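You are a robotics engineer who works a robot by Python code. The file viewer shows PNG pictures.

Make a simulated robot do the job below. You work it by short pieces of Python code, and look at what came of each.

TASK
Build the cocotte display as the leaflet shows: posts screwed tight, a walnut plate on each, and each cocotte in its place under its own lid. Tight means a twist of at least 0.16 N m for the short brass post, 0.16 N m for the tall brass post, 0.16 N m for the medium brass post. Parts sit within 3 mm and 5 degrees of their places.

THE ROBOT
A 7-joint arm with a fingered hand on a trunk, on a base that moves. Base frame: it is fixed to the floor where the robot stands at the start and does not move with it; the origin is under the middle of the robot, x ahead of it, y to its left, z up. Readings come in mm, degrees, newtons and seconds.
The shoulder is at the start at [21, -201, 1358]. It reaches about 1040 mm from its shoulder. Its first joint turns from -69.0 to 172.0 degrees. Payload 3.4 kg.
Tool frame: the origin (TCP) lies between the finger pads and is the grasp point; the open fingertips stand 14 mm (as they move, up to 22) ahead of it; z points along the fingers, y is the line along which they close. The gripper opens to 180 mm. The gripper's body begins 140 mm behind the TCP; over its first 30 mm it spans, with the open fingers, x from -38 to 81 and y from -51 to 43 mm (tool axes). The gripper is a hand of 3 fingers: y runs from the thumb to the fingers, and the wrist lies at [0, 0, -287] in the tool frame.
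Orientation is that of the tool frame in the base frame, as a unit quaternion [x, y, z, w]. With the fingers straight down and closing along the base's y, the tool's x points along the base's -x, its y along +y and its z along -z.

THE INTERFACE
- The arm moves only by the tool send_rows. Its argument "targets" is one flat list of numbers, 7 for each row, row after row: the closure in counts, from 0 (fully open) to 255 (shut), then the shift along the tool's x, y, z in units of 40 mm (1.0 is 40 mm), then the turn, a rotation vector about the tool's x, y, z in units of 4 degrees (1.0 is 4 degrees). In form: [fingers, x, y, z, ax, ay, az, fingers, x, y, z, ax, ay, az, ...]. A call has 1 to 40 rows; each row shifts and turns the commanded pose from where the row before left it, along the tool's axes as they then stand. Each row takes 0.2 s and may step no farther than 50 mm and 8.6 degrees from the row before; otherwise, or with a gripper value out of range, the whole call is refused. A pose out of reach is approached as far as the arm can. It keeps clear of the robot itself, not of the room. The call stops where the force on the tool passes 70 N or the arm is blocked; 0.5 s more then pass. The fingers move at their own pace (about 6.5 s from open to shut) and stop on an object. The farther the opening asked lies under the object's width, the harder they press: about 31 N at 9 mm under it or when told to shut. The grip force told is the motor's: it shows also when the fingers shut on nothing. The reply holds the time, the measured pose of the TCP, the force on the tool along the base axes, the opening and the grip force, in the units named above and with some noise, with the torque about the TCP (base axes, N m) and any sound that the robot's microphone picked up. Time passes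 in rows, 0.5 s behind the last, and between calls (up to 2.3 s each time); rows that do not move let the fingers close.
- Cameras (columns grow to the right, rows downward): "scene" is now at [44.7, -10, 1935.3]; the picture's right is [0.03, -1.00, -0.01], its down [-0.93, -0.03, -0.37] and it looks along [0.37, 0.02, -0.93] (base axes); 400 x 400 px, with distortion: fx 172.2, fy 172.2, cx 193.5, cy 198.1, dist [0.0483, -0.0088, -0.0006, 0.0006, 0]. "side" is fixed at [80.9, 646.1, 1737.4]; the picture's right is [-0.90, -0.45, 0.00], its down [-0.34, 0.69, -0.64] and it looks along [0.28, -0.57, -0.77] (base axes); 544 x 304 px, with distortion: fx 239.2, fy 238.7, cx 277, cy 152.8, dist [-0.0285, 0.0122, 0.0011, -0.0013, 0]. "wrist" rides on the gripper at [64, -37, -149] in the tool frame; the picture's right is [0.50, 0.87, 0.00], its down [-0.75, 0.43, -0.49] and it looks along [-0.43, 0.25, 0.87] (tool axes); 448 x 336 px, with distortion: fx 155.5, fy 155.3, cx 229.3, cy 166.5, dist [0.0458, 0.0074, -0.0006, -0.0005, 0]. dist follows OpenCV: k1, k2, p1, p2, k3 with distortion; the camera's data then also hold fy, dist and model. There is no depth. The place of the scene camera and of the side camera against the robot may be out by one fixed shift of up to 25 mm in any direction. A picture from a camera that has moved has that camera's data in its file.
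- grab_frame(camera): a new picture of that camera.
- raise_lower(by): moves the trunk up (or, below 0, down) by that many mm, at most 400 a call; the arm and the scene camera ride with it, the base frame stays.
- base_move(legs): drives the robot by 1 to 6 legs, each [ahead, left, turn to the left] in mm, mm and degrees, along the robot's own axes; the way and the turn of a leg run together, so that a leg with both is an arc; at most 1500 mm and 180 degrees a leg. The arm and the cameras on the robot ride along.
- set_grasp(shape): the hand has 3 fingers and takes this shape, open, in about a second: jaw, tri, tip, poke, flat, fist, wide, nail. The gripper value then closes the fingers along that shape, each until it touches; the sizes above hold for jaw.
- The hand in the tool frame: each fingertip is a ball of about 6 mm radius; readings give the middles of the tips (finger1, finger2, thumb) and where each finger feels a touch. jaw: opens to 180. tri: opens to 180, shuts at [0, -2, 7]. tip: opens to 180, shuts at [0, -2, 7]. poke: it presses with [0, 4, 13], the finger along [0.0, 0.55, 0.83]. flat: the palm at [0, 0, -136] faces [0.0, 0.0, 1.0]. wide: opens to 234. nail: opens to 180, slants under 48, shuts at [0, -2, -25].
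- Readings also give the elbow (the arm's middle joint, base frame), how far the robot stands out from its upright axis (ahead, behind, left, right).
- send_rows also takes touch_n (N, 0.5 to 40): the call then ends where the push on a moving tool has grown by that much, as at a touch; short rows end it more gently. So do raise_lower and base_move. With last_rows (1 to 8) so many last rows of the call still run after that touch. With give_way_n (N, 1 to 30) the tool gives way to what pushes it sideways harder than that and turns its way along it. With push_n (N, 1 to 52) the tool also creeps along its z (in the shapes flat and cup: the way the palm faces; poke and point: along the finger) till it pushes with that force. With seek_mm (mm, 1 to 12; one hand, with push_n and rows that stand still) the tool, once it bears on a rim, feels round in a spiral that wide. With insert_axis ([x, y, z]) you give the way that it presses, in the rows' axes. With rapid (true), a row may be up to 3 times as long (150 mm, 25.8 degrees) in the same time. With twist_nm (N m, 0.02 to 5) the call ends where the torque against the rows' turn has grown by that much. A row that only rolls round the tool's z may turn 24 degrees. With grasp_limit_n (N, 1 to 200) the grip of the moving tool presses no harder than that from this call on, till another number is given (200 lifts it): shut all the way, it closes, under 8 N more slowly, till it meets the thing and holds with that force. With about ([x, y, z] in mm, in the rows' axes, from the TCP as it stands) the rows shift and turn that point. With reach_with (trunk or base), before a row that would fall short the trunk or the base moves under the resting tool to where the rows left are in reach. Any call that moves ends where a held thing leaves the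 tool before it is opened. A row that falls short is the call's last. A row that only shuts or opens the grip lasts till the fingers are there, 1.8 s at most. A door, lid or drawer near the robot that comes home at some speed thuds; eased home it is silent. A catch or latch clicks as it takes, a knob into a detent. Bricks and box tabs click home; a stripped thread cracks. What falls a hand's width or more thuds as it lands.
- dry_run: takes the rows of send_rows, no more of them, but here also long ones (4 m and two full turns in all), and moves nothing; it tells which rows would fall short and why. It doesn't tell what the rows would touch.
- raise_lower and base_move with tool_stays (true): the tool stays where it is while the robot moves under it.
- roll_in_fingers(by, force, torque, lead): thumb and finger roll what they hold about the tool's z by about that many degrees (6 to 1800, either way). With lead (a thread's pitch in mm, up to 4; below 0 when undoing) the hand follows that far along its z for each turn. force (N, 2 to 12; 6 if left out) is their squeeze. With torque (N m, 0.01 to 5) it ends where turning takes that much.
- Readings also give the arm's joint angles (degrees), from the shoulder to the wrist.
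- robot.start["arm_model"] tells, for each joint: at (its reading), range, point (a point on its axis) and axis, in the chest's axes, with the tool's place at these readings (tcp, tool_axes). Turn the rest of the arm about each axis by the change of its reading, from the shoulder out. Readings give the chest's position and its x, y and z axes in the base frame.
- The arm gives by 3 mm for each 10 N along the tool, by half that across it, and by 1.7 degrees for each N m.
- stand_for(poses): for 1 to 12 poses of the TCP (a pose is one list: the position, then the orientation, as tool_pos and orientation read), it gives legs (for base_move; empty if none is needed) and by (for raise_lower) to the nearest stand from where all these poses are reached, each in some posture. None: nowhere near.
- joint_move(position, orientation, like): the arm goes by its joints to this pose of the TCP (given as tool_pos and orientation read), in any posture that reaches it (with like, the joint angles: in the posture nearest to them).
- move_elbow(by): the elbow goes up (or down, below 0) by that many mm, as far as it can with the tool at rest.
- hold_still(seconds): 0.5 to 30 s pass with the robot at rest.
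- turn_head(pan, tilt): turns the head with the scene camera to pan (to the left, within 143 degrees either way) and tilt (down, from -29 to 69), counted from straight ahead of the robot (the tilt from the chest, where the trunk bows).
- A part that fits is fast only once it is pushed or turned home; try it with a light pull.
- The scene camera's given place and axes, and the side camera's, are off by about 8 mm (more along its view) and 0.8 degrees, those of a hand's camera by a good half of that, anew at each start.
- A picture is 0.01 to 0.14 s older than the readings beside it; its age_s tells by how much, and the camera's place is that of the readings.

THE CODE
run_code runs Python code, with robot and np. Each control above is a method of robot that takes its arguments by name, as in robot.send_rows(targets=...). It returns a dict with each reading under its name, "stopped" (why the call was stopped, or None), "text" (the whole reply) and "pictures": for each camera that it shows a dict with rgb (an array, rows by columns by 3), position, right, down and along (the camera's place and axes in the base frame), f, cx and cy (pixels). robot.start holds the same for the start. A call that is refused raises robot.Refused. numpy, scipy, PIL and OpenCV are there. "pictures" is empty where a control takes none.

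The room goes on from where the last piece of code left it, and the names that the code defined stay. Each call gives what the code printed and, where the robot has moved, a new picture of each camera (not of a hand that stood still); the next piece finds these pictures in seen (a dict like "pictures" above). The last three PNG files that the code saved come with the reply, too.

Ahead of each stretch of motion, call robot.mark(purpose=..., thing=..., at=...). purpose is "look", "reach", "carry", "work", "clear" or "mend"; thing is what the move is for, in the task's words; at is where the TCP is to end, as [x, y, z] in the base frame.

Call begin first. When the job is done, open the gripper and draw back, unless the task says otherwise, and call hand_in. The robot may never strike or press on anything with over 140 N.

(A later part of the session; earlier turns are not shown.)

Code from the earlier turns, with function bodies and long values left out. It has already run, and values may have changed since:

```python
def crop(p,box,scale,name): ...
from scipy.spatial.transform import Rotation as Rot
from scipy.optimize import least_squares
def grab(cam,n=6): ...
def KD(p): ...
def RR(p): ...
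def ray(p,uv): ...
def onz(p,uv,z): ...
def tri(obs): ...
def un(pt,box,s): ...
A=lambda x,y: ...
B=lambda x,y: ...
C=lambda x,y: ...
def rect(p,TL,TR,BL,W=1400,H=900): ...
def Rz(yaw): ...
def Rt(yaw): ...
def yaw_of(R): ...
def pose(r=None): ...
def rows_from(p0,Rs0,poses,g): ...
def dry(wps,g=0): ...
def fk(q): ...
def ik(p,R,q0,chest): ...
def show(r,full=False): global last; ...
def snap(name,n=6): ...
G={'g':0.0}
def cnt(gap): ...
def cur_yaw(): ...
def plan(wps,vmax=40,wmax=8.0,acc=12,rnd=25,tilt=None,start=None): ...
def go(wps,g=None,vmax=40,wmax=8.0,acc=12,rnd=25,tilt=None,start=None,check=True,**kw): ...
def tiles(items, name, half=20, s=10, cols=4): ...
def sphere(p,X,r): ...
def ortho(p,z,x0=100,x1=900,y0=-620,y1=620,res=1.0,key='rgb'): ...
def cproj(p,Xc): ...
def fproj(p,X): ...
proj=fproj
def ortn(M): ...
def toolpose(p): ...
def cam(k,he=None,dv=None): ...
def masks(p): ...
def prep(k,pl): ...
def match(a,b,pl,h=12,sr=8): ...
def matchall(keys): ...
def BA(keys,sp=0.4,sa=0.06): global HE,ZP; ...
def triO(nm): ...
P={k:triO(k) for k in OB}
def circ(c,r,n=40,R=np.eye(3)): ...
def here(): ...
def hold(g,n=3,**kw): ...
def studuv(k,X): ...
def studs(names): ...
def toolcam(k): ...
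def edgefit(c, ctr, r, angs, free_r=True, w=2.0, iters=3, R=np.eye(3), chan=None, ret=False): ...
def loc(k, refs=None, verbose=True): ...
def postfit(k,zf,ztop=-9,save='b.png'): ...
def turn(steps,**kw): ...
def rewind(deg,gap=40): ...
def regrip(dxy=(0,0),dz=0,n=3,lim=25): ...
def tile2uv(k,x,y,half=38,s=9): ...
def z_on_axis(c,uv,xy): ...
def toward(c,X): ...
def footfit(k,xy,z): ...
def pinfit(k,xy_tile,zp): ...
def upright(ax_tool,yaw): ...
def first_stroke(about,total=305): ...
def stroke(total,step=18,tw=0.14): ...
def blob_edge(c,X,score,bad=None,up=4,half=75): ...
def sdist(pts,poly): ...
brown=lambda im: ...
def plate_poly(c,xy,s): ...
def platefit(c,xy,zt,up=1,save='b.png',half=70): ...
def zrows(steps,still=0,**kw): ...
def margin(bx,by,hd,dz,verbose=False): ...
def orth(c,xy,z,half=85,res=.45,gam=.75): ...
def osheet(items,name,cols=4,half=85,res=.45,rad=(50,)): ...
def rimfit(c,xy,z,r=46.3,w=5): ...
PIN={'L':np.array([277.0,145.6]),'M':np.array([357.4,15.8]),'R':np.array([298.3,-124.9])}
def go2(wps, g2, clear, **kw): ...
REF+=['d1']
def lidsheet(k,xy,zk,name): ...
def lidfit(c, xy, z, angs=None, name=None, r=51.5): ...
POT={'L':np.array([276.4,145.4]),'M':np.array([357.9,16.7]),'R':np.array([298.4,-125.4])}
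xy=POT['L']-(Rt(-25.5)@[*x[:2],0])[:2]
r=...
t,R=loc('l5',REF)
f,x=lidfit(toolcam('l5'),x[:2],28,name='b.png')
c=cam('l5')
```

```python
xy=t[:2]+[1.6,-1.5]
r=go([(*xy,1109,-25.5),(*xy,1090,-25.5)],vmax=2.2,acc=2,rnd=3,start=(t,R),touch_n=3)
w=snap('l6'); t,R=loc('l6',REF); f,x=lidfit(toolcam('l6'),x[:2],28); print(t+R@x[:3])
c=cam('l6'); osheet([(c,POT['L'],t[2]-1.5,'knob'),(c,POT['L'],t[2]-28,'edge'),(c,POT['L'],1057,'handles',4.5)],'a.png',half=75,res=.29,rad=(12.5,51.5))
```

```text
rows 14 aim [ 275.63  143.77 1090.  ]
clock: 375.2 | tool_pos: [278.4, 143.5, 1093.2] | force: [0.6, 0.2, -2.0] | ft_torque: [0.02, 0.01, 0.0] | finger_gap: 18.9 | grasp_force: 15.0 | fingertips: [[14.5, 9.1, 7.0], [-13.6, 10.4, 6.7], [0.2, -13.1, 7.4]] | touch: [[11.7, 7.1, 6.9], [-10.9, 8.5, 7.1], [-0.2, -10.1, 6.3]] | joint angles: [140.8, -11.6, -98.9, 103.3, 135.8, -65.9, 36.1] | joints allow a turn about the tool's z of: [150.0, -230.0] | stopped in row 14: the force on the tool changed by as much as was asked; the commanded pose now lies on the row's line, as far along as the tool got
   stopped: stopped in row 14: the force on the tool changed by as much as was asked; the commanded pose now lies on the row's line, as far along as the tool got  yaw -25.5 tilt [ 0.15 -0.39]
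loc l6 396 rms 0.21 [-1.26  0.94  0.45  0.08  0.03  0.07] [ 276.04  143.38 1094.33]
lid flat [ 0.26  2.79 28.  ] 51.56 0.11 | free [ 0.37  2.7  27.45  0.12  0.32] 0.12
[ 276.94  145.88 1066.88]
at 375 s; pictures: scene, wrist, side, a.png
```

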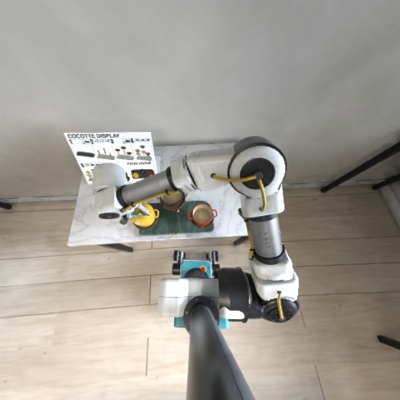

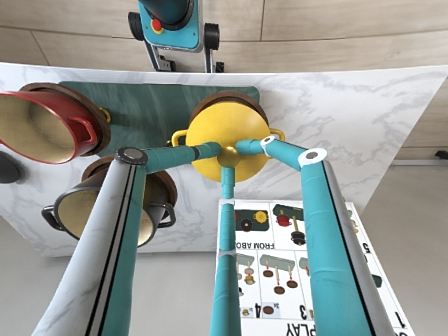

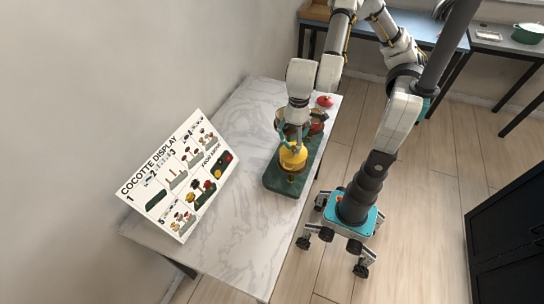

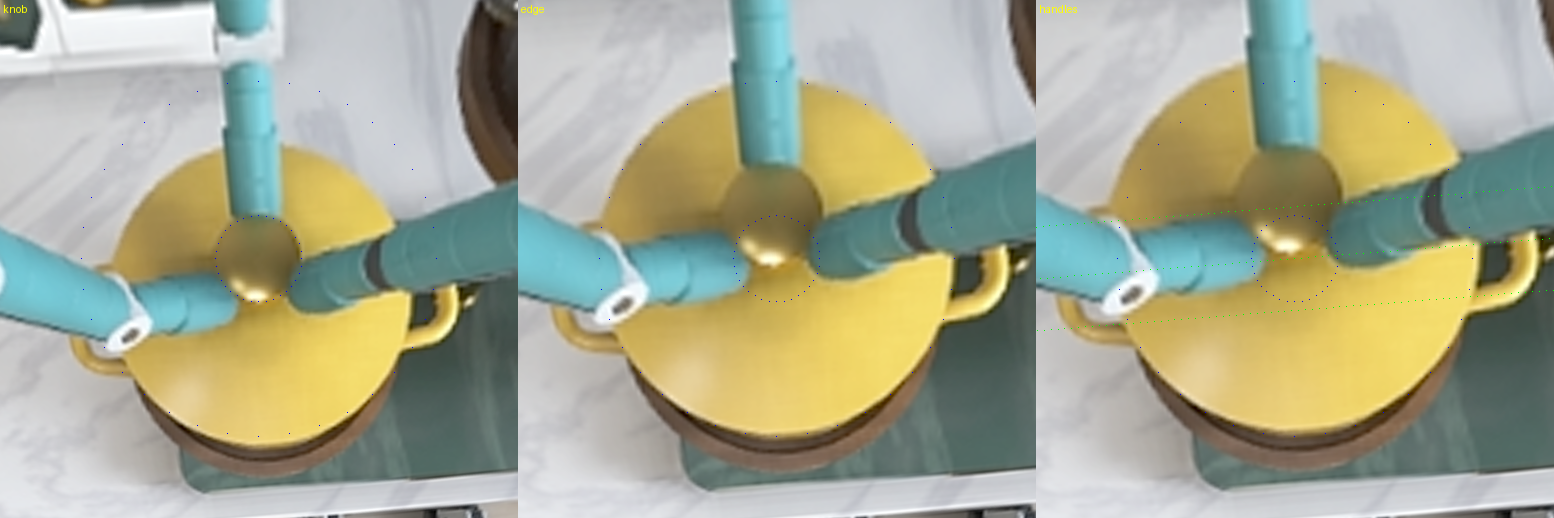

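```python
r=zrows([1.0],still=2)
robot.mark(purpose='clear',thing='yellow lid',at=[276,144,1140])
r=hold(cnt(48),1)
robot.mark(purpose='reach',thing='black lid',at=[466.1,-442.8,886.5])
w=snap('l7'); t,R=loc('l7',REF); f,x=lidfit(toolcam('l7'),x[:2],28); print(t+R@x[:3])
r=go([(t[0],t[1]+1,1135,-25.5),(305,100,1165,-25.5),(385,-90,1160,-25.5),(460,-395,1020,-25.5),(466.1,-442.8,965,-25.5),(466.1,-442.8,925,-25.5)],vmax=38,acc=10,rnd=24,start=(t,R))
w=snap('m1'); loc('m1',REF); lidsheet('m1',P['kblk'][:2],884.5,'a.png')
t,R=cam('m1')['tp']; f,x=lidfit(toolcam('m1'),(R.T@(np.r_[P['kblk'][:2],858]-t))[:2],t[2]-858); print(t+R@x[:3])
```

```text
clock: 375.9 | tool_pos: [278.6, 143.5, 1092.9] | force: [-0.5, 0.0, -0.2] | mean force: [-0.42, 0.08, 0.74] | ft_torque: [0.0, 0.01, 0.02] | finger_gap: 18.9 | grasp_force: 15.8 | fingertips: [[14.5, 9.1, 7.0], [-13.6, 10.4, 6.7], [0.2, -13.1, 7.4]] | touch: [[10.9, 7.6, 7.6], [-10.5, 7.9, 6.5], [0.4, -10.3, 5.7]] | joint angles: [140.7, -11.6, -99.0, 103.4, 135.7, -65.9, 36.2] | joints allow a turn about the tool's z of: [150.0, -230.0]
   stopped: None  yaw -25.5 tilt [ 0.28 -0.3 ]
clock: 377.3 | tool_pos: [278.3, 142.3, 1093.0] | force: [0.2, 0.3, -0.5] | mean force: [-0.28, 0.2, 0.56] | ft_torque: [-0.06, 0.02, 0.02] | finger_gap: 47.7 | grasp_force: 0.2 | fingertips: [[25.8, 15.9, 7.3], [-26.0, 16.5, 6.9], [0.2, -30.2, 6.6]] | joint angles: [140.6, -11.7, -99.0, 103.3, 135.6, -65.9, 36.2] | joints allow a turn about the tool's z of: [150.0, -230.0]
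   stopped: None  yaw -25.5 tilt [ 0.15 -0.39]
loc l7 396 rms 0.28 [-1.89  1.46 -0.04  0.09  0.03  0.08] [ 276.54  143.48 1093.21]
lid flat [-0.06  2.74 28.  ] 52.03 0.1 | free [ 0.59  2.27 25.82  0.04  0.63] 0.08
[ 277.04  145.67 1067.38]
rows 24 aim [ 466.1 -442.8  925. ]
clock: 382.6 | tool_pos: [467.2, -444.2, 920.1] | force: [0.5, -0.3, 0.5] | ft_torque: [-0.03, 0.01, -0.01] | finger_gap: 47.7 | grasp_force: 0.1 | fingertips: [[26.1, 15.4, 8.6], [-25.4, 15.4, 7.8], [0.2, -30.2, 6.6]] | joint angles: [117.0, 66.0, -122.9, 120.5, 93.4, -76.3, -13.1] | joints allow a turn about the tool's z of: [180.0, -150.0]
   stopped: None  yaw -25.5 tilt [-0.15  0.39]
loc m1 221 rms 0.56 [ 0.09 -0.89 -0.51 -0.06 -0.02 -0.05] [ 466.21 -445.68  919.51]
lid flat [ 0.64  3.26 61.51] 51.35 0.1 | free [ 0.43  3.55 63.05 -0.29 -1.14] 0.07
[ 467.22 -441.9   856.48]
at 383 s; pictures: scene, wrist, side, a.png
```

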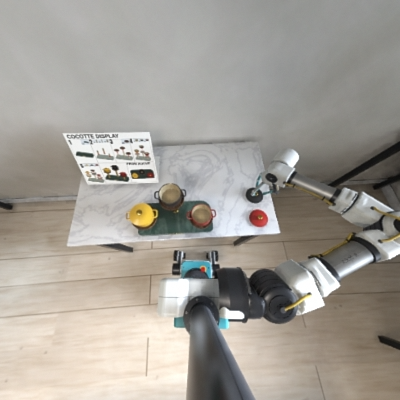

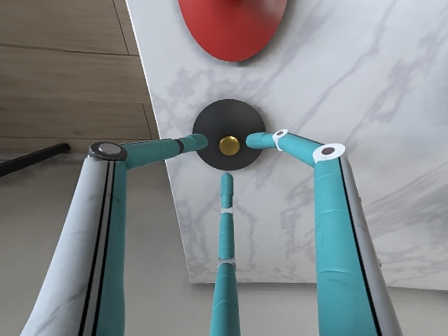

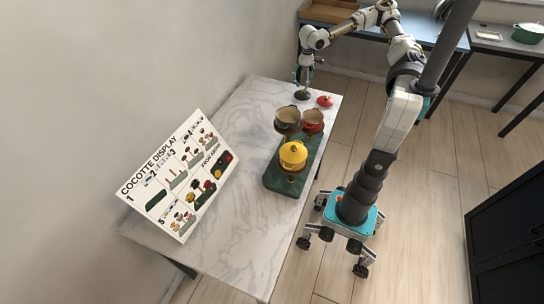

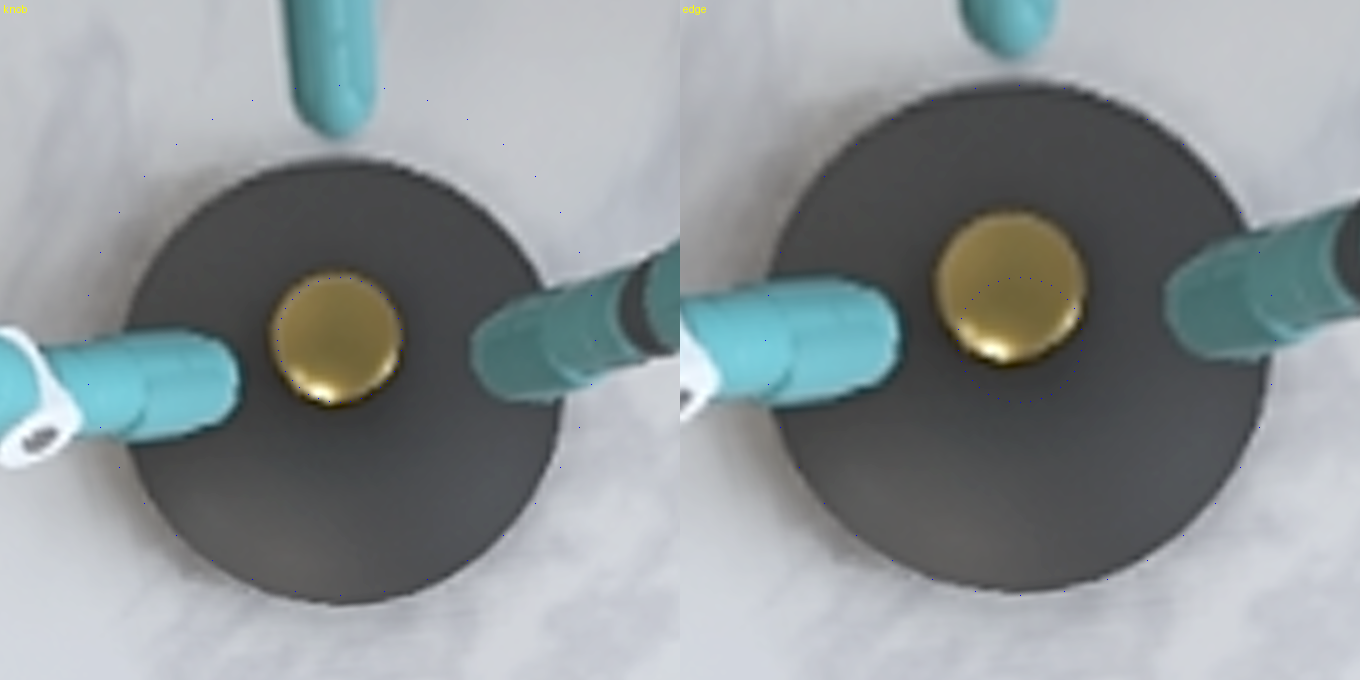

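```python
r=go([(466.3,-442.8,886.6,-25.5)],g=cnt(40),vmax=13,acc=6,start=cam('m1')['tp'])
w=snap('m2'); t,R=loc('m2',REF+['m1']); lidfit(toolcam('m2'),[0,0],t[2]-858)
assert abs(t[2]-886.4)<1.6 and np.linalg.norm(t[:2]-[466.3,-442.8])<2.5
r=hold(255,6,grasp_limit_n=15)
w=snap('m3'); t,R=loc('m3',REF+['m1']); f,x=lidfit(toolcam('m3'),[0,1],t[2]-858)
assert 17<r['finger_gap']<24 and r['grasp_force']>9 and abs(x[2]-28)<2.5 and np.hypot(*x[3:])<4
robot.mark(purpose='carry',thing='black lid',at=[357.9,16.7,1144])
xy=POT['M']-(Rt(-25.5)@[*x[:2],0])[:2]
r=go([(t[0],t[1],945,-25.5),(440,-310,1090,-25.5),(385,-95,1196,-25.5),(xy[0]+2,xy[1]-8,1192,-25.5),(*xy,1169,-25.5)],vmax=32,acc=6,rnd=28,start=(t,R))
w=snap('m5'); t,R=loc('m5',REF); f,x=lidfit(toolcam('m5'),x[:2],28,name='b.png'); print(t+R@x[:3])
c=cam('m5'); osheet([(c,POT['M'],t[2]-1.5,'knob'),(c,POT['M'],t[2]-28,'edge'),(c,POT['M'],1107,'handles',4.5)],'a.png',half=75,res=.29,rad=(12.5,51.5))
```

```text
rows 5 aim [ 466.3 -442.8  886.6]
clock: 384.0 | tool_pos: [466.1, -440.6, 888.7] | force: [0.0, 0.4, 0.7] | ft_torque: [0.01, 0.0, 0.03] | finger_gap: 40.0 | grasp_force: 0.0 | fingertips: [[22.5, 13.9, 6.6], [-23.2, 12.7, 8.4], [0.6, -25.6, 6.7]] | joint angles: [113.2, 65.1, -123.8, 120.3, 89.9, -73.3, -11.7] | joints allow a turn about the tool's z of: [180.0, -160.0]
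   stopped: None  yaw -25.4 tilt [-0.25 -0.06]
loc m2 187 rms 0.53 [ 0.35 -1.51 -0.88  0.11  0.05  0.01] [ 465.77 -442.33  887.72]
lid flat [-1.01  0.93 29.72] 51.47 0.12 | free [-1.07  0.85 29.61 -0.16  0.39] 0.09
clock: 387.1 | tool_pos: [465.0, -441.8, 888.0] | force: [-0.4, 0.3, 0.5] | mean force: [0.2, -0.17, -0.08] | ft_torque: [0.02, -0.02, -0.02] | finger_gap: 20.6 | grasp_force: 10.8 | fingertips: [[13.8, 9.6, 6.5], [-14.2, 8.7, 6.7], [-0.2, -14.8, 6.8]] | touch: [[10.7, 6.6, 6.3], [-11.2, 6.4, 7.3], [0.4, -10.9, 6.3]] | joint angles: [113.2, 65.0, -123.8, 120.3, 89.9, -73.2, -11.6] | joints allow a turn about the tool's z of: [180.0, -160.0]
   stopped: None  yaw -25.4 tilt [-0.11  0.03]
loc m3 163 rms 0.58 [-0.29 -0.76 -1.19  0.07  0.07 -0.  ] [ 466.02 -442.49  886.77]
lid flat [-0.23  1.37 28.77] 51.43 0.12 | free [-0.27  1.33 28.59  0.22  0.32] 0.11
rows 25 aim [ 357.08   15.62 1169.  ]
clock: 393.5 | tool_pos: [355.9, 17.5, 1170.7] | force: [-0.2, -0.2, -1.6] | ft_torque: [-0.01, 0.02, -0.02] | finger_gap: 19.9 | grasp_force: 15.0 | fingertips: [[13.8, 9.6, 6.5], [-12.7, 8.8, 7.1], [0.4, -14.0, 7.0]] | touch: [[10.3, 7.1, 6.4], [-11.1, 7.5, 6.7], [-0.1, -10.8, 7.0]] | joint angles: [135.6, 9.5, -94.9, 108.0, 131.4, -80.6, 28.7] | joints allow a turn about the tool's z of: [170.0, -210.0]
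   stopped: None  yaw -25.5 tilt [0.16 0.2 ]
loc m5 337 rms 0.31 [-0.21  0.52  1.01  0.03 -0.05  0.1 ] [ 355.4    18.55 1171.66]
lid flat [ 0.52  1.18 28.  ] 51.38 0.13 | free [ 0.26  0.94 27.95 -0.5   0.82] 0.18
[ 355.69   19.66 1143.71]
at 394 s; pictures: scene, wrist, side, b.png, a.png
```

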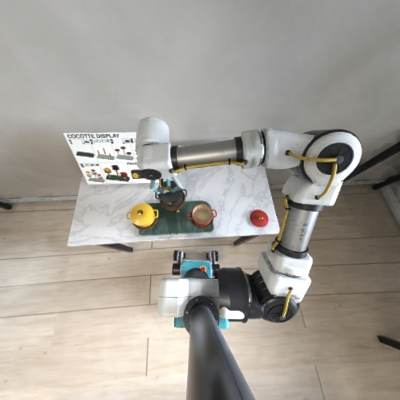

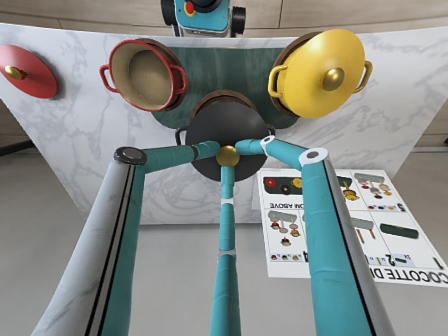

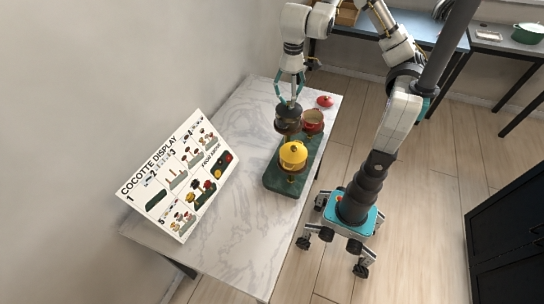

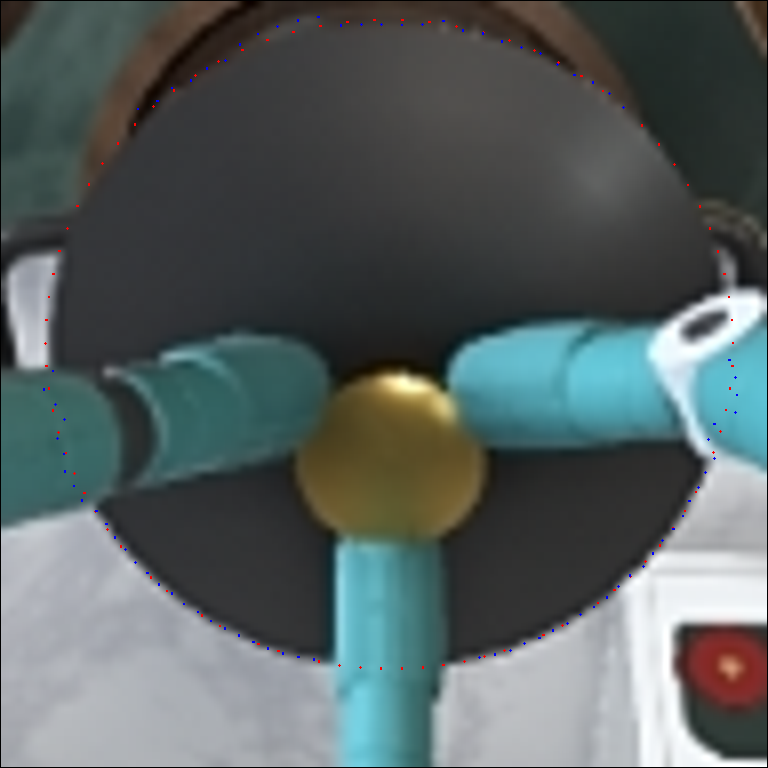

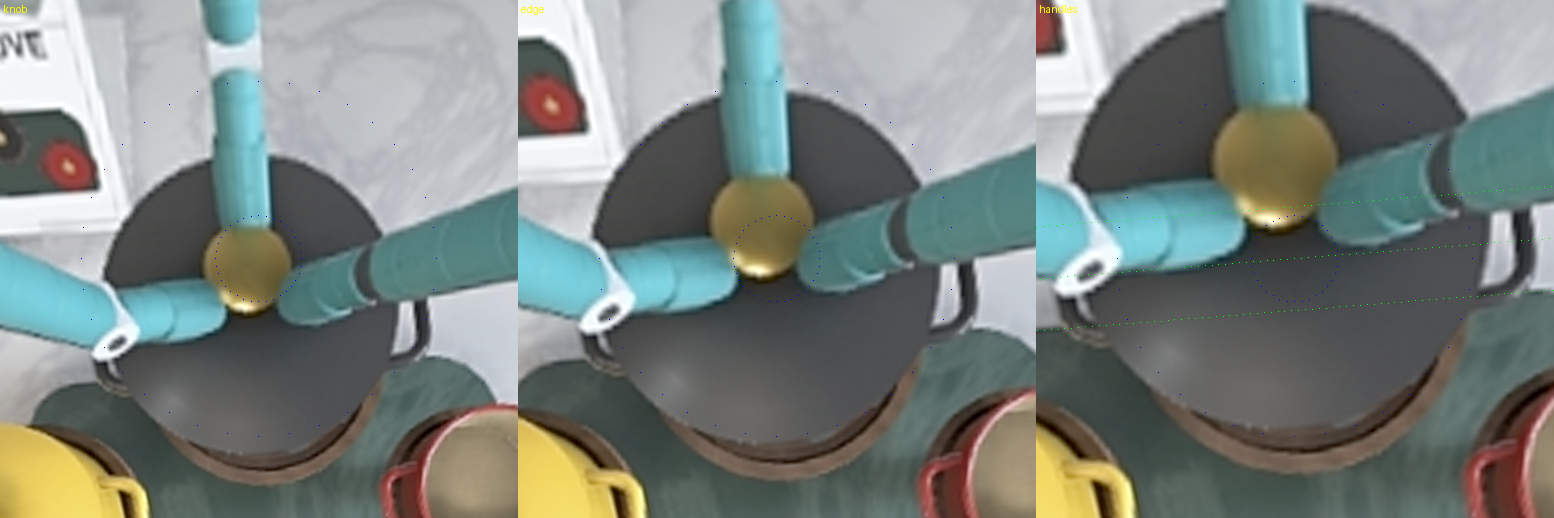

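```python
xy=t[:2]+[2.4,-3.0]
r=go([(*xy,1160,-25.5),(*xy,1139,-25.5)],vmax=2.2,acc=2,rnd=3,start=(t,R),touch_n=3)
w=snap('m6'); t,R=loc('m6',REF); f,x=lidfit(toolcam('m6'),x[:2],28); print(t+R@x[:3])
c=cam('m6'); osheet([(c,POT['M'],t[2]-1.5,'knob'),(c,POT['M'],t[2]-28,'edge'),(c,POT['M'],1107,'handles',4.5)],'a.png',half=75,res=.29,rad=(12.5,51.5))
```

```text
rows 16 aim [ 357.8    15.55 1139.  ]
clock: 397.0 | tool_pos: [359.7, 15.4, 1144.1] | force: [-0.2, 1.0, -1.3] | ft_torque: [0.04, 0.0, 0.0] | finger_gap: 20.8 | grasp_force: 14.9 | fingertips: [[13.8, 9.6, 6.5], [-12.7, 8.8, 7.1], [0.4, -14.0, 7.0]] | touch: [[11.5, 7.5, 5.8], [-10.2, 7.5, 6.9], [0.0, -11.3, 5.4]] | joint angles: [134.1, 9.4, -96.8, 110.2, 129.3, -78.3, 29.6] | joints allow a turn about the tool's z of: [170.0, -210.0] | stopped in row 15: the force on the tool changed by as much as was asked; the commanded pose now lies on the row's line, as far along as the tool got
   stopped: stopped in row 15: the force on the tool changed by as much as was asked; the commanded pose now lies on the row's line, as far along as the tool got  yaw -25.5 tilt [ 0.09 -0.14]
loc m6 326 rms 0.30 [-1.    0.68 -0.02 -0.01  0.03  0.05] [ 358.26   15.27 1145.25]
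lid flat [ 0.75  1.26 28.  ] 51.48 0.14 | free [ 0.52  0.76 28.   -1.26  0.65] 0.14
[ 358.19   16.12 1117.25]
at 397 s; pictures: scene, wrist, side, a.png
```

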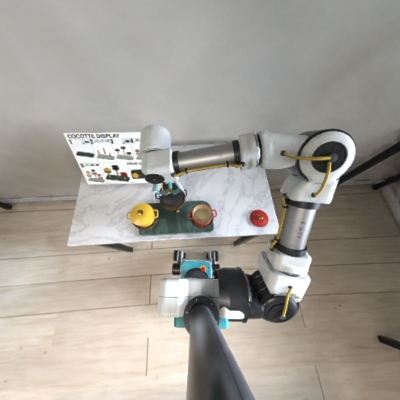

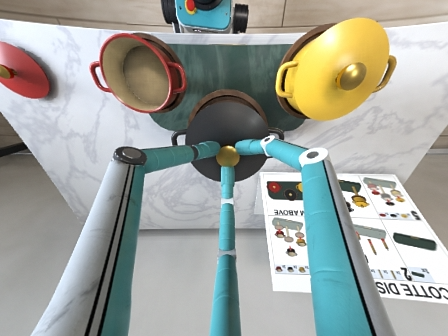

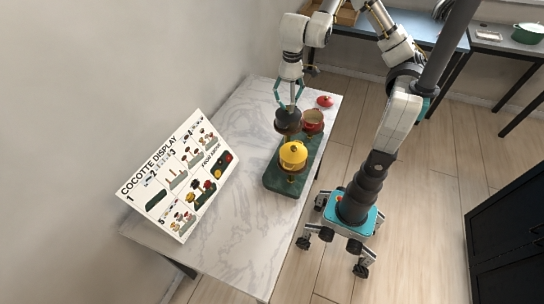

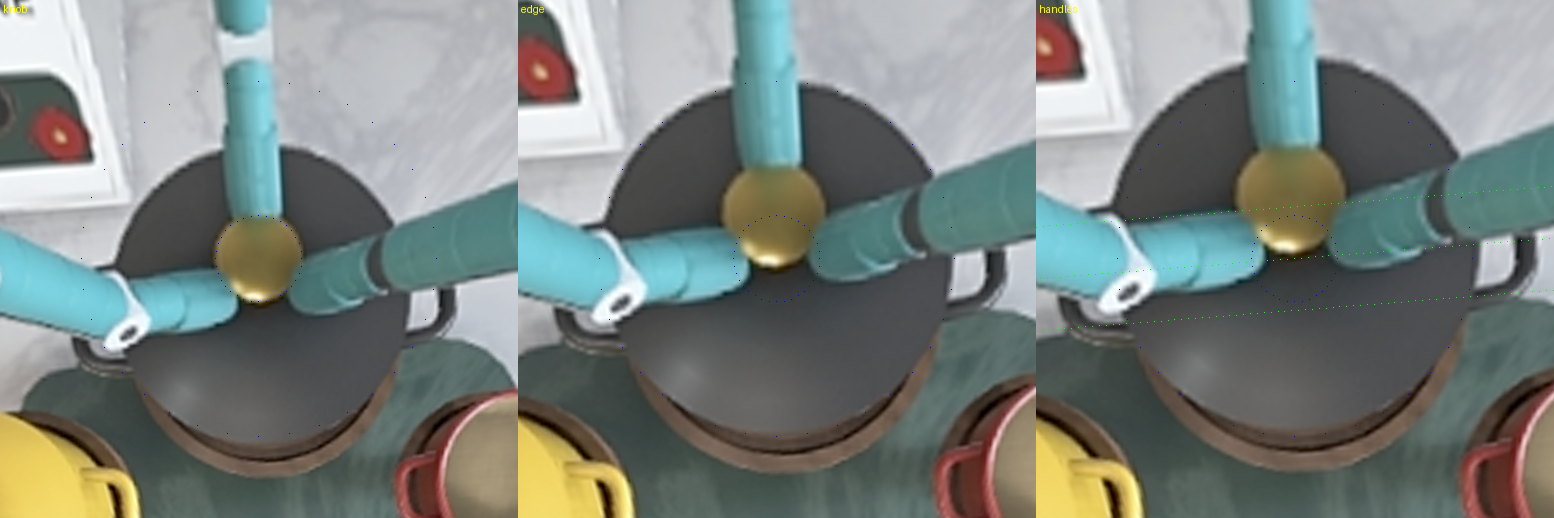

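```python
r=zrows([1.0],still=2)
robot.mark(purpose='clear',thing='black lid',at=[358,15.5,1180])
r=hold(cnt(48),1)
robot.mark(purpose='reach',thing='red lid',at=[326.8,-450,886.5])
w=snap('m7'); t,R=loc('m7',REF); f,x=lidfit(toolcam('m7'),x[:2],28); print(t+R@x[:3])
r=go([(t[0],t[1]+1,1176,-25.5),(372,-35,1192,-25.5),(392,-290,1090,-25.5),(345,-425,1005,-25.5),(326.8,-450,965,-25.5),(326.8,-450,926,-25.5)],vmax=38,acc=10,rnd=24,start=(t,R))
REF+=['m1']
w=snap('n1'); loc('n1',REF); lidsheet('n1',P['kred'][:2],884.5,'a.png')
t,R=cam('n1')['tp']; f,x=lidfit(toolcam('n1'),(R.T@(np.r_[P['kred'][:2],858]-t))[:2],t[2]-858); print(t+R@x[:3])
```

```text
clock: 398.2 | tool_pos: [360.0, 15.3, 1144.0] | force: [0.1, 0.3, -0.8] | mean force: [-0.12, 0.36, -1.17] | ft_torque: [0.01, 0.03, 0.02] | finger_gap: 20.7 | grasp_force: 15.0 | fingertips: [[13.8, 9.6, 6.5], [-12.7, 8.8, 7.1], [0.4, -14.0, 7.0]] | touch: [[10.8, 7.5, 6.3], [-10.0, 8.4, 6.3], [0.3, -10.6, 6.4]] | joint angles: [134.1, 9.4, -96.8, 110.2, 129.2, -78.3, 29.6] | joints allow a turn about the tool's z of: [170.0, -210.0]
   stopped: None  yaw -25.5 tilt [ 0.09 -0.14]
clock: 399.6 | tool_pos: [359.3, 14.6, 1143.7] | force: [-0.5, 0.3, -1.1] | mean force: [0.1, -0.22, 0.27] | ft_torque: [0.02, 0.0, 0.03] | finger_gap: 49.3 | grasp_force: 0.1 | fingertips: [[26.3, 14.8, 7.1], [-26.3, 15.6, 6.8], [0.1, -29.5, 6.7]] | joint angles: [134.0, 9.4, -96.8, 110.3, 129.2, -78.2, 29.7] | joints allow a turn about the tool's z of: [170.0, -210.0]
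   stopped: None  yaw -25.5 tilt [ 0.09 -0.14]
loc m7 410 rms 0.27 [-0.83  1.02  0.02  0.1  -0.02  0.11] [ 357.94   15.55 1144.64]
lid flat [-0.08  1.15 28.  ] 51.72 0.13 | free [ 0.09  0.32 26.66 -1.2   1.04] 0.1
[ 358.07   15.82 1117.98]
rows 20 aim [ 326.8 -450.   926. ]
clock: 404.2 | tool_pos: [324.4, -453.4, 928.0] | force: [0.0, -1.1, -0.3] | ft_torque: [0.0, 0.0, 0.0] | finger_gap: 49.3 | grasp_force: 0.1 | fingertips: [[26.3, 14.8, 7.1], [-26.3, 15.6, 6.8], [0.1, -29.5, 6.7]] | joint angles: [120.0, 86.4, -121.8, 144.2, 87.6, -86.8, -6.9] | joints allow a turn about the tool's z of: [180.0, -160.0]
   stopped: None  yaw -25.7 tilt [-0.39 -0.15]
loc n1 266 rms 0.33 [-0.18 -1.28 -1.14 -0.03 -0.03  0.03] [ 325.31 -452.86  927.36]
lid flat [-1.22  4.71 69.36] 51.34 0.12 | free [-1.67  4.88 71.6  -1.22 -1.38] 0.12
[ 328.33 -449.4   855.73]
at 404 s; pictures: scene, wrist, side, a.png
```

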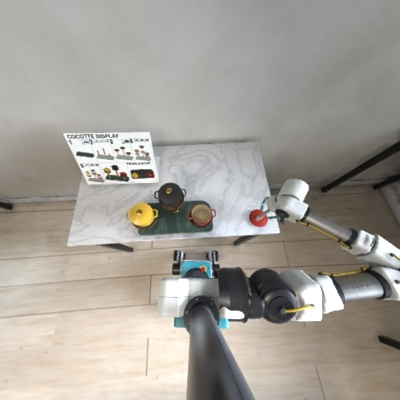

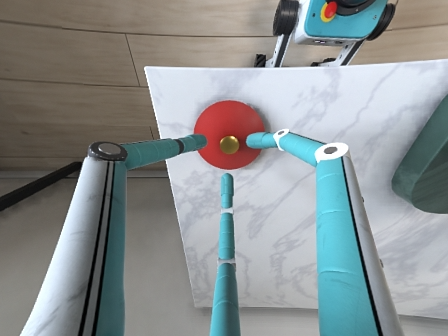

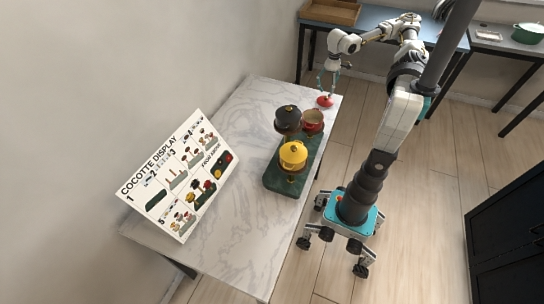

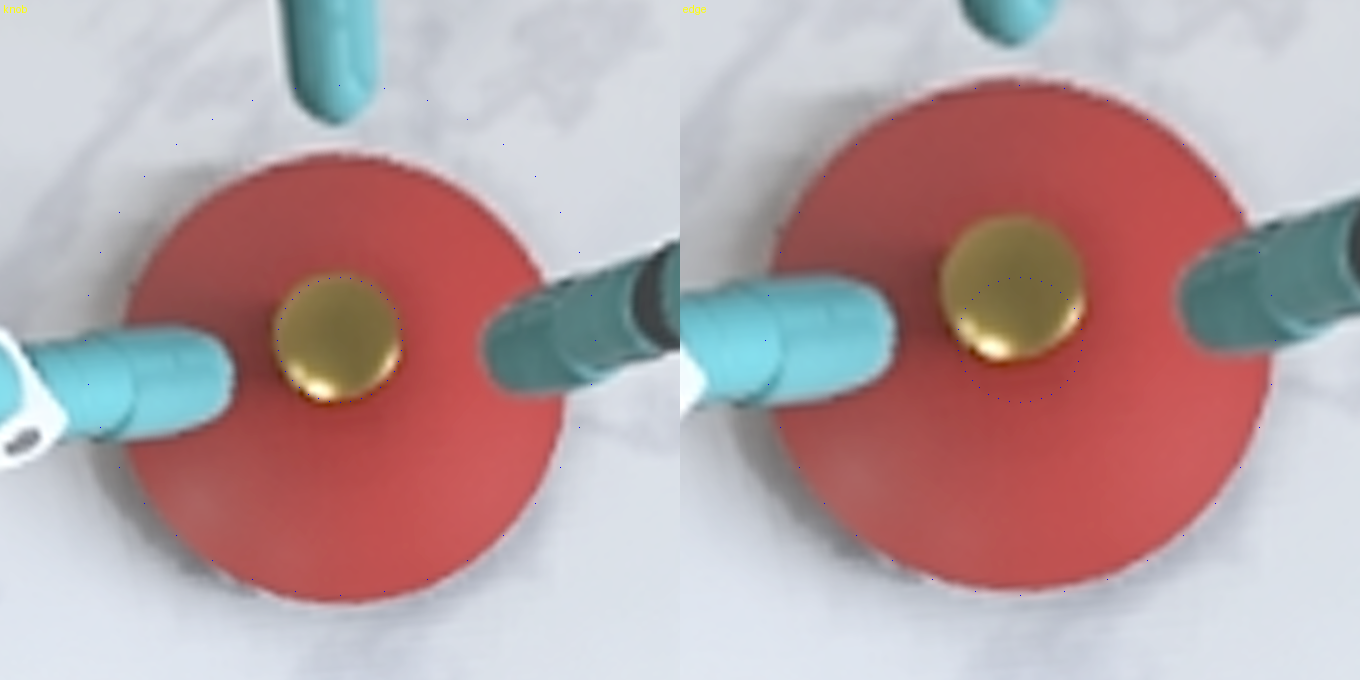

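```python
r=go([(327.3,-450.6,886.4,-25.5)],g=cnt(40),vmax=13,acc=6,start=cam('n1')['tp'])
w=snap('n2'); t,R=loc('n2',REF+['n1']); lidfit(toolcam('n2'),[0,0],t[2]-858)
assert abs(t[2]-886.4)<1.6 and np.linalg.norm(t[:2]-[327.3,-450.4])<2.5
r=hold(255,6,grasp_limit_n=15)
w=snap('n3'); t,R=loc('n3',REF+['n1']); f,x=lidfit(toolcam('n3'),[0,1],t[2]-858)
assert 17<r['finger_gap']<24 and r['grasp_force']>9 and abs(x[2]-28)<2.5 and np.hypot(*x[3:])<4
robot.mark(purpose='carry',thing='red lid',at=[298.4,-125.4,1044])
xy=POT['R']-(Rt(-25.5)@[*x[:2],0])[:2]
r=go([(t[0]+3,t[1],915,-25.5),(352,-425,975,-25.5),(382,-290,1072,-25.5),(xy[0]+10,xy[1]-12,1094,-25.5),(*xy,1069,-25.5)],vmax=32,acc=6,rnd=26,start=(t,R))
w=snap('n5'); t,R=loc('n5',REF); f,x=lidfit(toolcam('n5'),x[:2],28,name='b.png'); print(t+R@x[:3])
c=cam('n5'); osheet([(c,POT['R'],t[2]-1.5,'knob'),(c,POT['R'],t[2]-28,'edge'),(c,POT['R'],1006.5,'handles',4.5)],'a.png',half=75,res=.29,rad=(12.5,51.5))
```

```text
rows 6 aim [ 327.3 -450.6  886.4]
clock: 405.8 | tool_pos: [328.8, -451.5, 886.2] | force: [0.3, 0.7, 0.1] | ft_torque: [0.0, 0.04, 0.02] | finger_gap: 40.7 | grasp_force: 0.0 | fingertips: [[23.9, 13.1, 7.0], [-23.4, 12.8, 7.4], [0.4, -26.4, 6.9]] | joint angles: [114.0, 85.2, -124.9, 143.1, 80.1, -81.0, -6.2] | joints allow a turn about the tool's z of: [180.0, -160.0]
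   stopped: None  yaw -25.5 tilt [0. 0.]
loc n2 299 rms 0.33 [ 0.46 -0.42 -0.1   0.02  0.04 -0.  ] [ 328.7  -451.36  885.67]
lid flat [ 1.59  1.49 27.67] 51.33 0.09 | free [ 1.36  1.54 28.13 -0.    0.22] 0.1
clock: 409.0 | tool_pos: [329.2, -451.2, 886.2] | force: [0.5, 0.0, -0.5] | mean force: [-0.04, -0.22, 0.12] | ft_torque: [0.03, -0.02, -0.01] | finger_gap: 20.8 | grasp_force: 10.6 | fingertips: [[16.0, 10.2, 6.8], [-11.4, 6.7, 7.7], [0.6, -14.3, 5.9]] | touch: [[13.1, 6.5, 6.2], [-8.2, 5.9, 5.6], [0.1, -9.8, 5.8]] | joint angles: [114.0, 85.2, -124.8, 143.0, 80.2, -81.0, -6.2] | joints allow a turn about the tool's z of: [180.0, -160.0]
   stopped: None  yaw -25.5 tilt [0. 0.]
loc n3 262 rms 0.35 [-1.4  -1.01 -1.64 -0.01  0.08 -0.01] [ 328.81 -451.42  884.92]
lid flat [ 1.93  1.81 26.92] 51.46 0.1 | free [ 1.9   1.9  27.18  0.12 -0.26] 0.1
rows 20 aim [ 299.3  -127.93 1069.  ]
clock: 413.3 | tool_pos: [297.0, -125.7, 1070.6] | force: [-0.2, 0.5, -2.2] | ft_torque: [0.01, 0.06, -0.01] | finger_gap: 20.9 | grasp_force: 14.8 | fingertips: [[16.0, 10.2, 6.8], [-11.9, 8.5, 6.3], [-0.2, -13.4, 6.0]] | touch: [[12.8, 7.7, 5.7], [-8.9, 7.1, 5.8], [0.1, -10.0, 5.9]] | joint angles: [127.8, 31.5, -96.3, 140.1, 119.5, -76.3, 38.7] | joints allow a turn about the tool's z of: [170.0, -220.0]
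   stopped: None  yaw -25.5 tilt [-0.03 -0.11]
loc n5 617 rms 0.19 [-0.59 -0.08 -0.38  0.01  0.02 -0.02] [ 296.67 -126.04 1070.95]
lid flat [ 1.65  1.64 28.  ] 51.93 0.12 | free [ 2.31  1.65 26.51  1.01 -0.57] 0.12
[ 295.28 -123.64 1044.42]
at 413 s; pictures: scene, wrist, side, b.png, a.png
```

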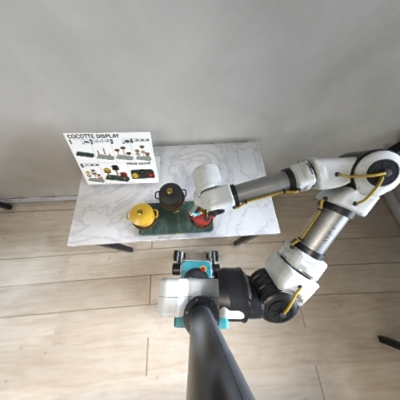

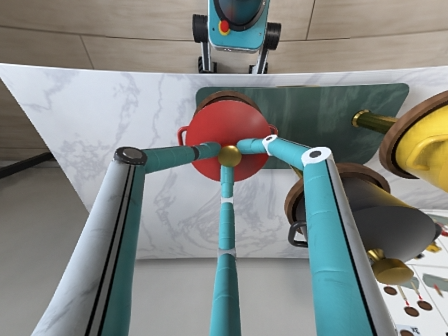

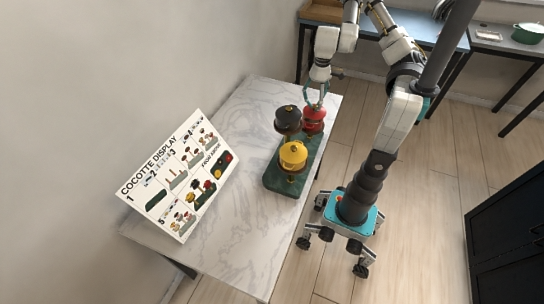

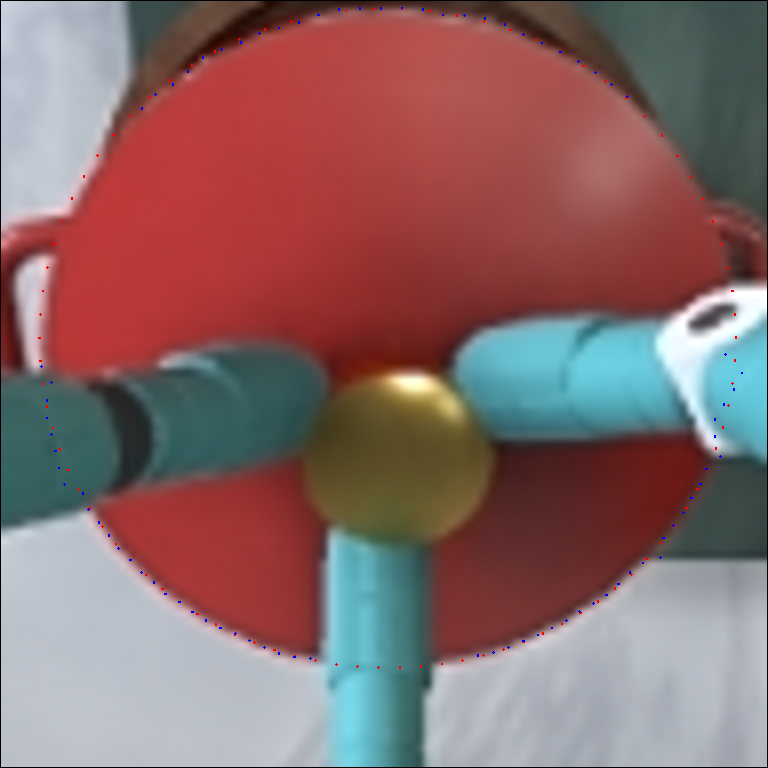

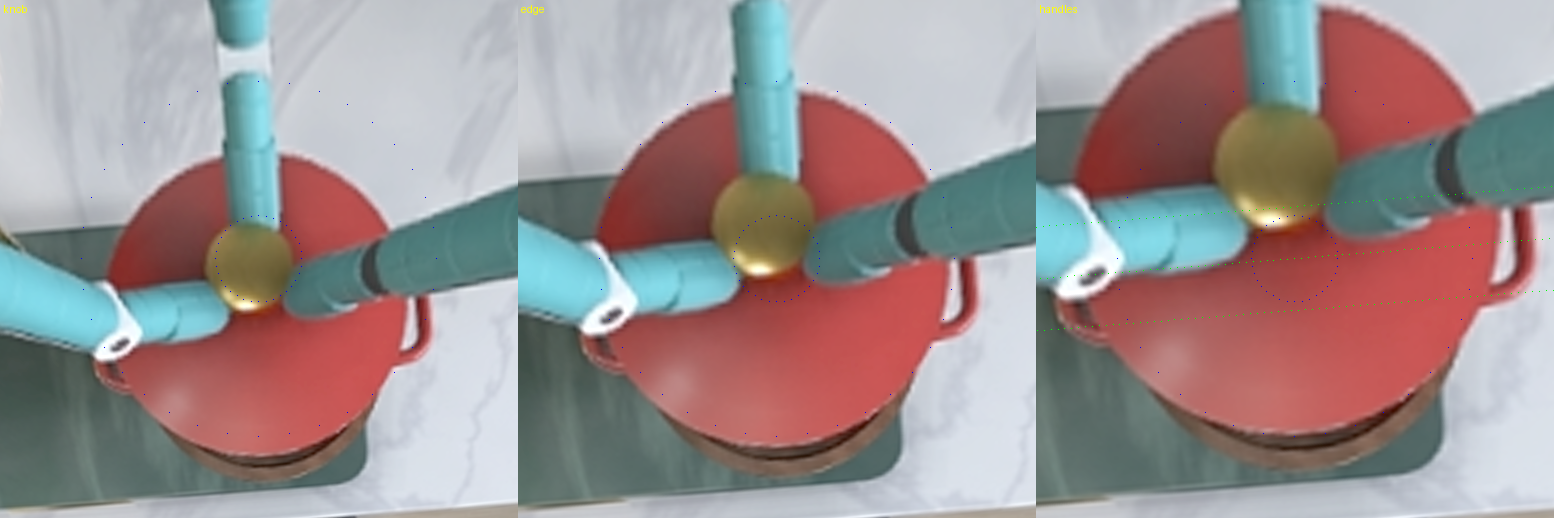

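```python
xy=t[:2]+[2.7,-1.7]
r=go([(*xy,1059,-25.5),(*xy,1037,-25.5)],vmax=2.2,acc=2,rnd=3,start=(t,R),touch_n=3)
r=zrows([1.2],still=2)
w=snap('n6'); t,R=loc('n6',REF); f,x=lidfit(toolcam('n6'),x[:2],27); print(t+R@x[:3])
c=cam('n6'); osheet([(c,POT['R'],t[2]-.5,'knob'),(c,POT['R'],t[2]-27,'edge'),(c,POT['R'],1006.5,'handles',4.5)],'a.png',half=75,res=.29,rad=(12.5,51.5))
```

```text
rows 17 aim [ 299.37 -127.74 1037.  ]
clock: 417.2 | tool_pos: [300.6, -129.2, 1042.1] | force: [-0.6, 0.1, -1.4] | ft_torque: [-0.01, 0.0, 0.0] | finger_gap: 21.0 | grasp_force: 15.3 | fingertips: [[15.4, 10.3, 6.5], [-11.9, 7.1, 7.3], [-0.2, -13.4, 6.0]] | touch: [[11.8, 8.0, 5.9], [-8.6, 5.5, 5.6], [-0.1, -9.7, 5.6]] | joint angles: [124.8, 31.6, -99.2, 141.7, 114.1, -74.6, 40.1] | joints allow a turn about the tool's z of: [180.0, -220.0] | stopped in row 17: the force on the tool changed by as much as was asked; the commanded pose now lies on the row's line, as far along as the tool got
   stopped: stopped in row 17: the force on the tool changed by as much as was asked; the commanded pose now lies on the row's line, as far along as the tool got  yaw -25.5 tilt [0. 0.]
clock: 417.9 | tool_pos: [300.8, -129.1, 1041.9] | force: [0.1, -0.6, 1.4] | mean force: [-0.33, 0.34, 1.35] | ft_torque: [-0.01, 0.0, 0.02] | finger_gap: 20.9 | grasp_force: 14.8 | fingertips: [[15.4, 10.3, 6.5], [-11.9, 7.1, 7.3], [0.5, -14.6, 7.9]] | touch: [[12.1, 8.4, 5.5], [-8.7, 5.8, 6.4], [-0.3, -10.3, 5.5]] | joint angles: [124.8, 31.6, -99.3, 141.8, 114.0, -74.6, 40.1] | joints allow a turn about the tool's z of: [180.0, -220.0]
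   stopped: None  yaw -25.5 tilt [ 0.09 -0.14]
loc n6 610 rms 0.22 [ 0.43 -0.26 -0.87  0.08  0.05 -0.03] [ 300.08 -128.13 1041.65]
lid flat [ 1.93  2.13 27.  ] 51.84 0.13 | free [ 2.29  1.84 25.92 -0.09 -0.14] 0.16
[ 298.85 -125.52 1015.73]
at 418 s; pictures: scene, wrist, side, a.png
```

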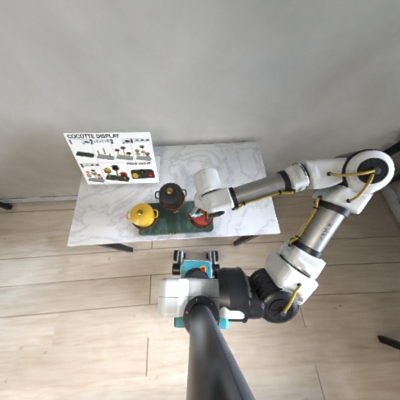

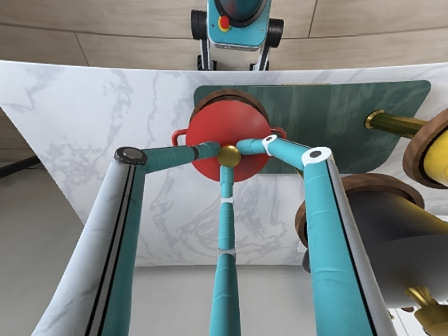

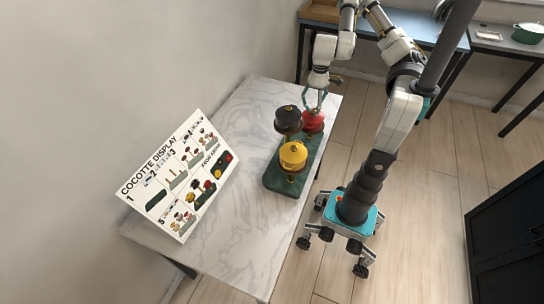

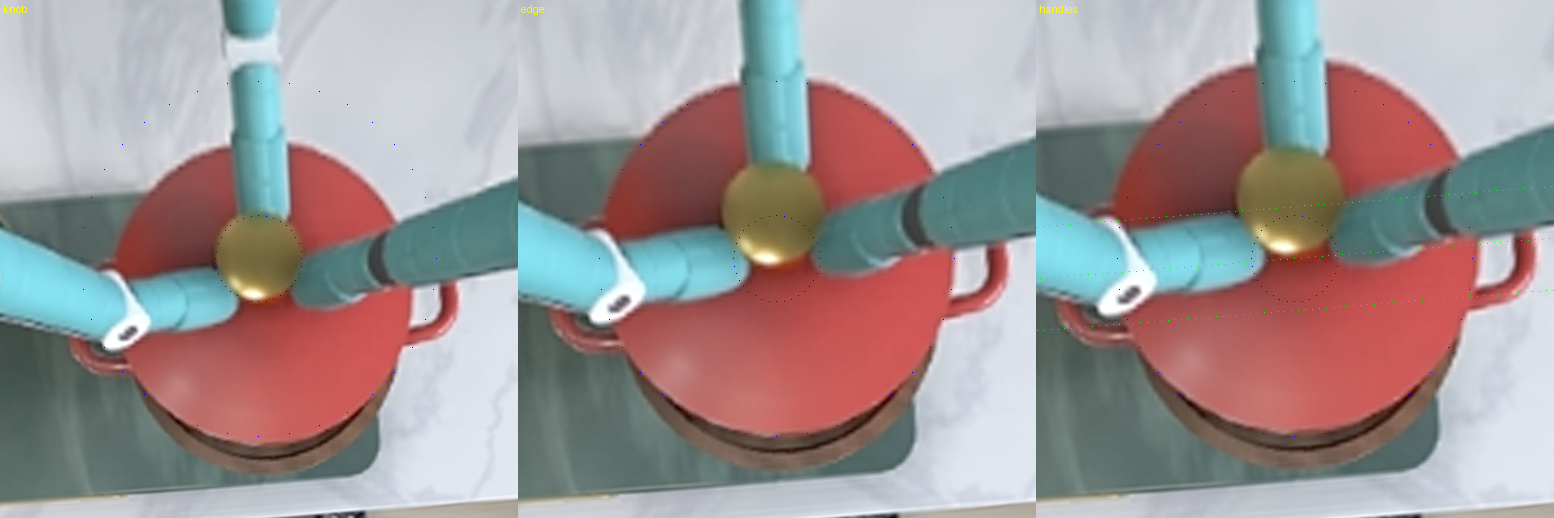

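```python
robot.mark(purpose='clear',thing='red lid',at=[400,-330,1140])
r=hold(cnt(50),1)
t,R=here()
r=go2([(t[0],t[1]+1,1078,-25.5),(318,-170,1115,-17),(400,-330,1140,55)],cnt(110),lambda q:q[1]<-200,vmax=34,acc=10,rnd=20,start=(t,R))
w=snap('f1',10); loc('f1',REF); c=cam('f1'); sdF=grab('side',10); scF=grab('scene',10)
ov=[]
for k,dz in(('L',0),('M',50),('R',-50)):
    ov.append(np.r_[proj(c,circ([*PIN[k],1017.4+dz],58.6,60)),proj(c,circ([*PIN[k],1067+dz],51.5,60)),proj(c,circ([*PIN[k],1093.5+dz],12.5,16))])
u=proj(c,[320,0,1020])[0]
tiles([(c,u,[],'final'),(c,u,ov,'model')],'a.png',half=75,s=5)
crop(sdF,(240,85,350,205),8,'b.png'); crop(scF,(115,170,230,245),10,'c.png')
```

```text
clock: 420.5 | tool_pos: [301.0, -129.1, 1041.4] | force: [0.3, 0.3, 0.5] | mean force: [-0.03, -0.19, -0.01] | ft_torque: [-0.01, 0.02, 0.0] | finger_gap: 51.2 | grasp_force: 0.1 | fingertips: [[26.9, 16.1, 7.3], [-27.6, 14.9, 7.2], [1.1, -31.4, 7.1]] | joint angles: [124.7, 31.7, -99.3, 141.8, 114.0, -74.6, 40.1] | joints allow a turn about the tool's z of: [180.0, -220.0]
   stopped: None  yaw -25.5 tilt [0. 0.]
clock: 424.0 | tool_pos: [401.9, -329.4, 1136.8] | force: [-0.5, 0.3, -0.5] | ft_torque: [-0.03, 0.0, -0.01] | finger_gap: 108.5 | grasp_force: 0.1 | fingertips: [[53.1, 31.1, 7.3], [-52.5, 31.3, 6.8], [0.2, -62.8, 7.1]] | joint angles: [118.4, 59.1, -85.5, 127.2, 117.2, -102.4, -73.6] | joints allow a turn about the tool's z of: [260.0, -100.0]
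   stopped: None  yaw 55.4 tilt [0.15 0.21]
loc f1 659 rms 0.25 [-0.51 -0.96  0.92 -0.09  0.02 -0.08] [ 400.27 -330.02 1138.03]
at 424 s; pictures: scene, wrist, side, a.png, b.png, c.png
```

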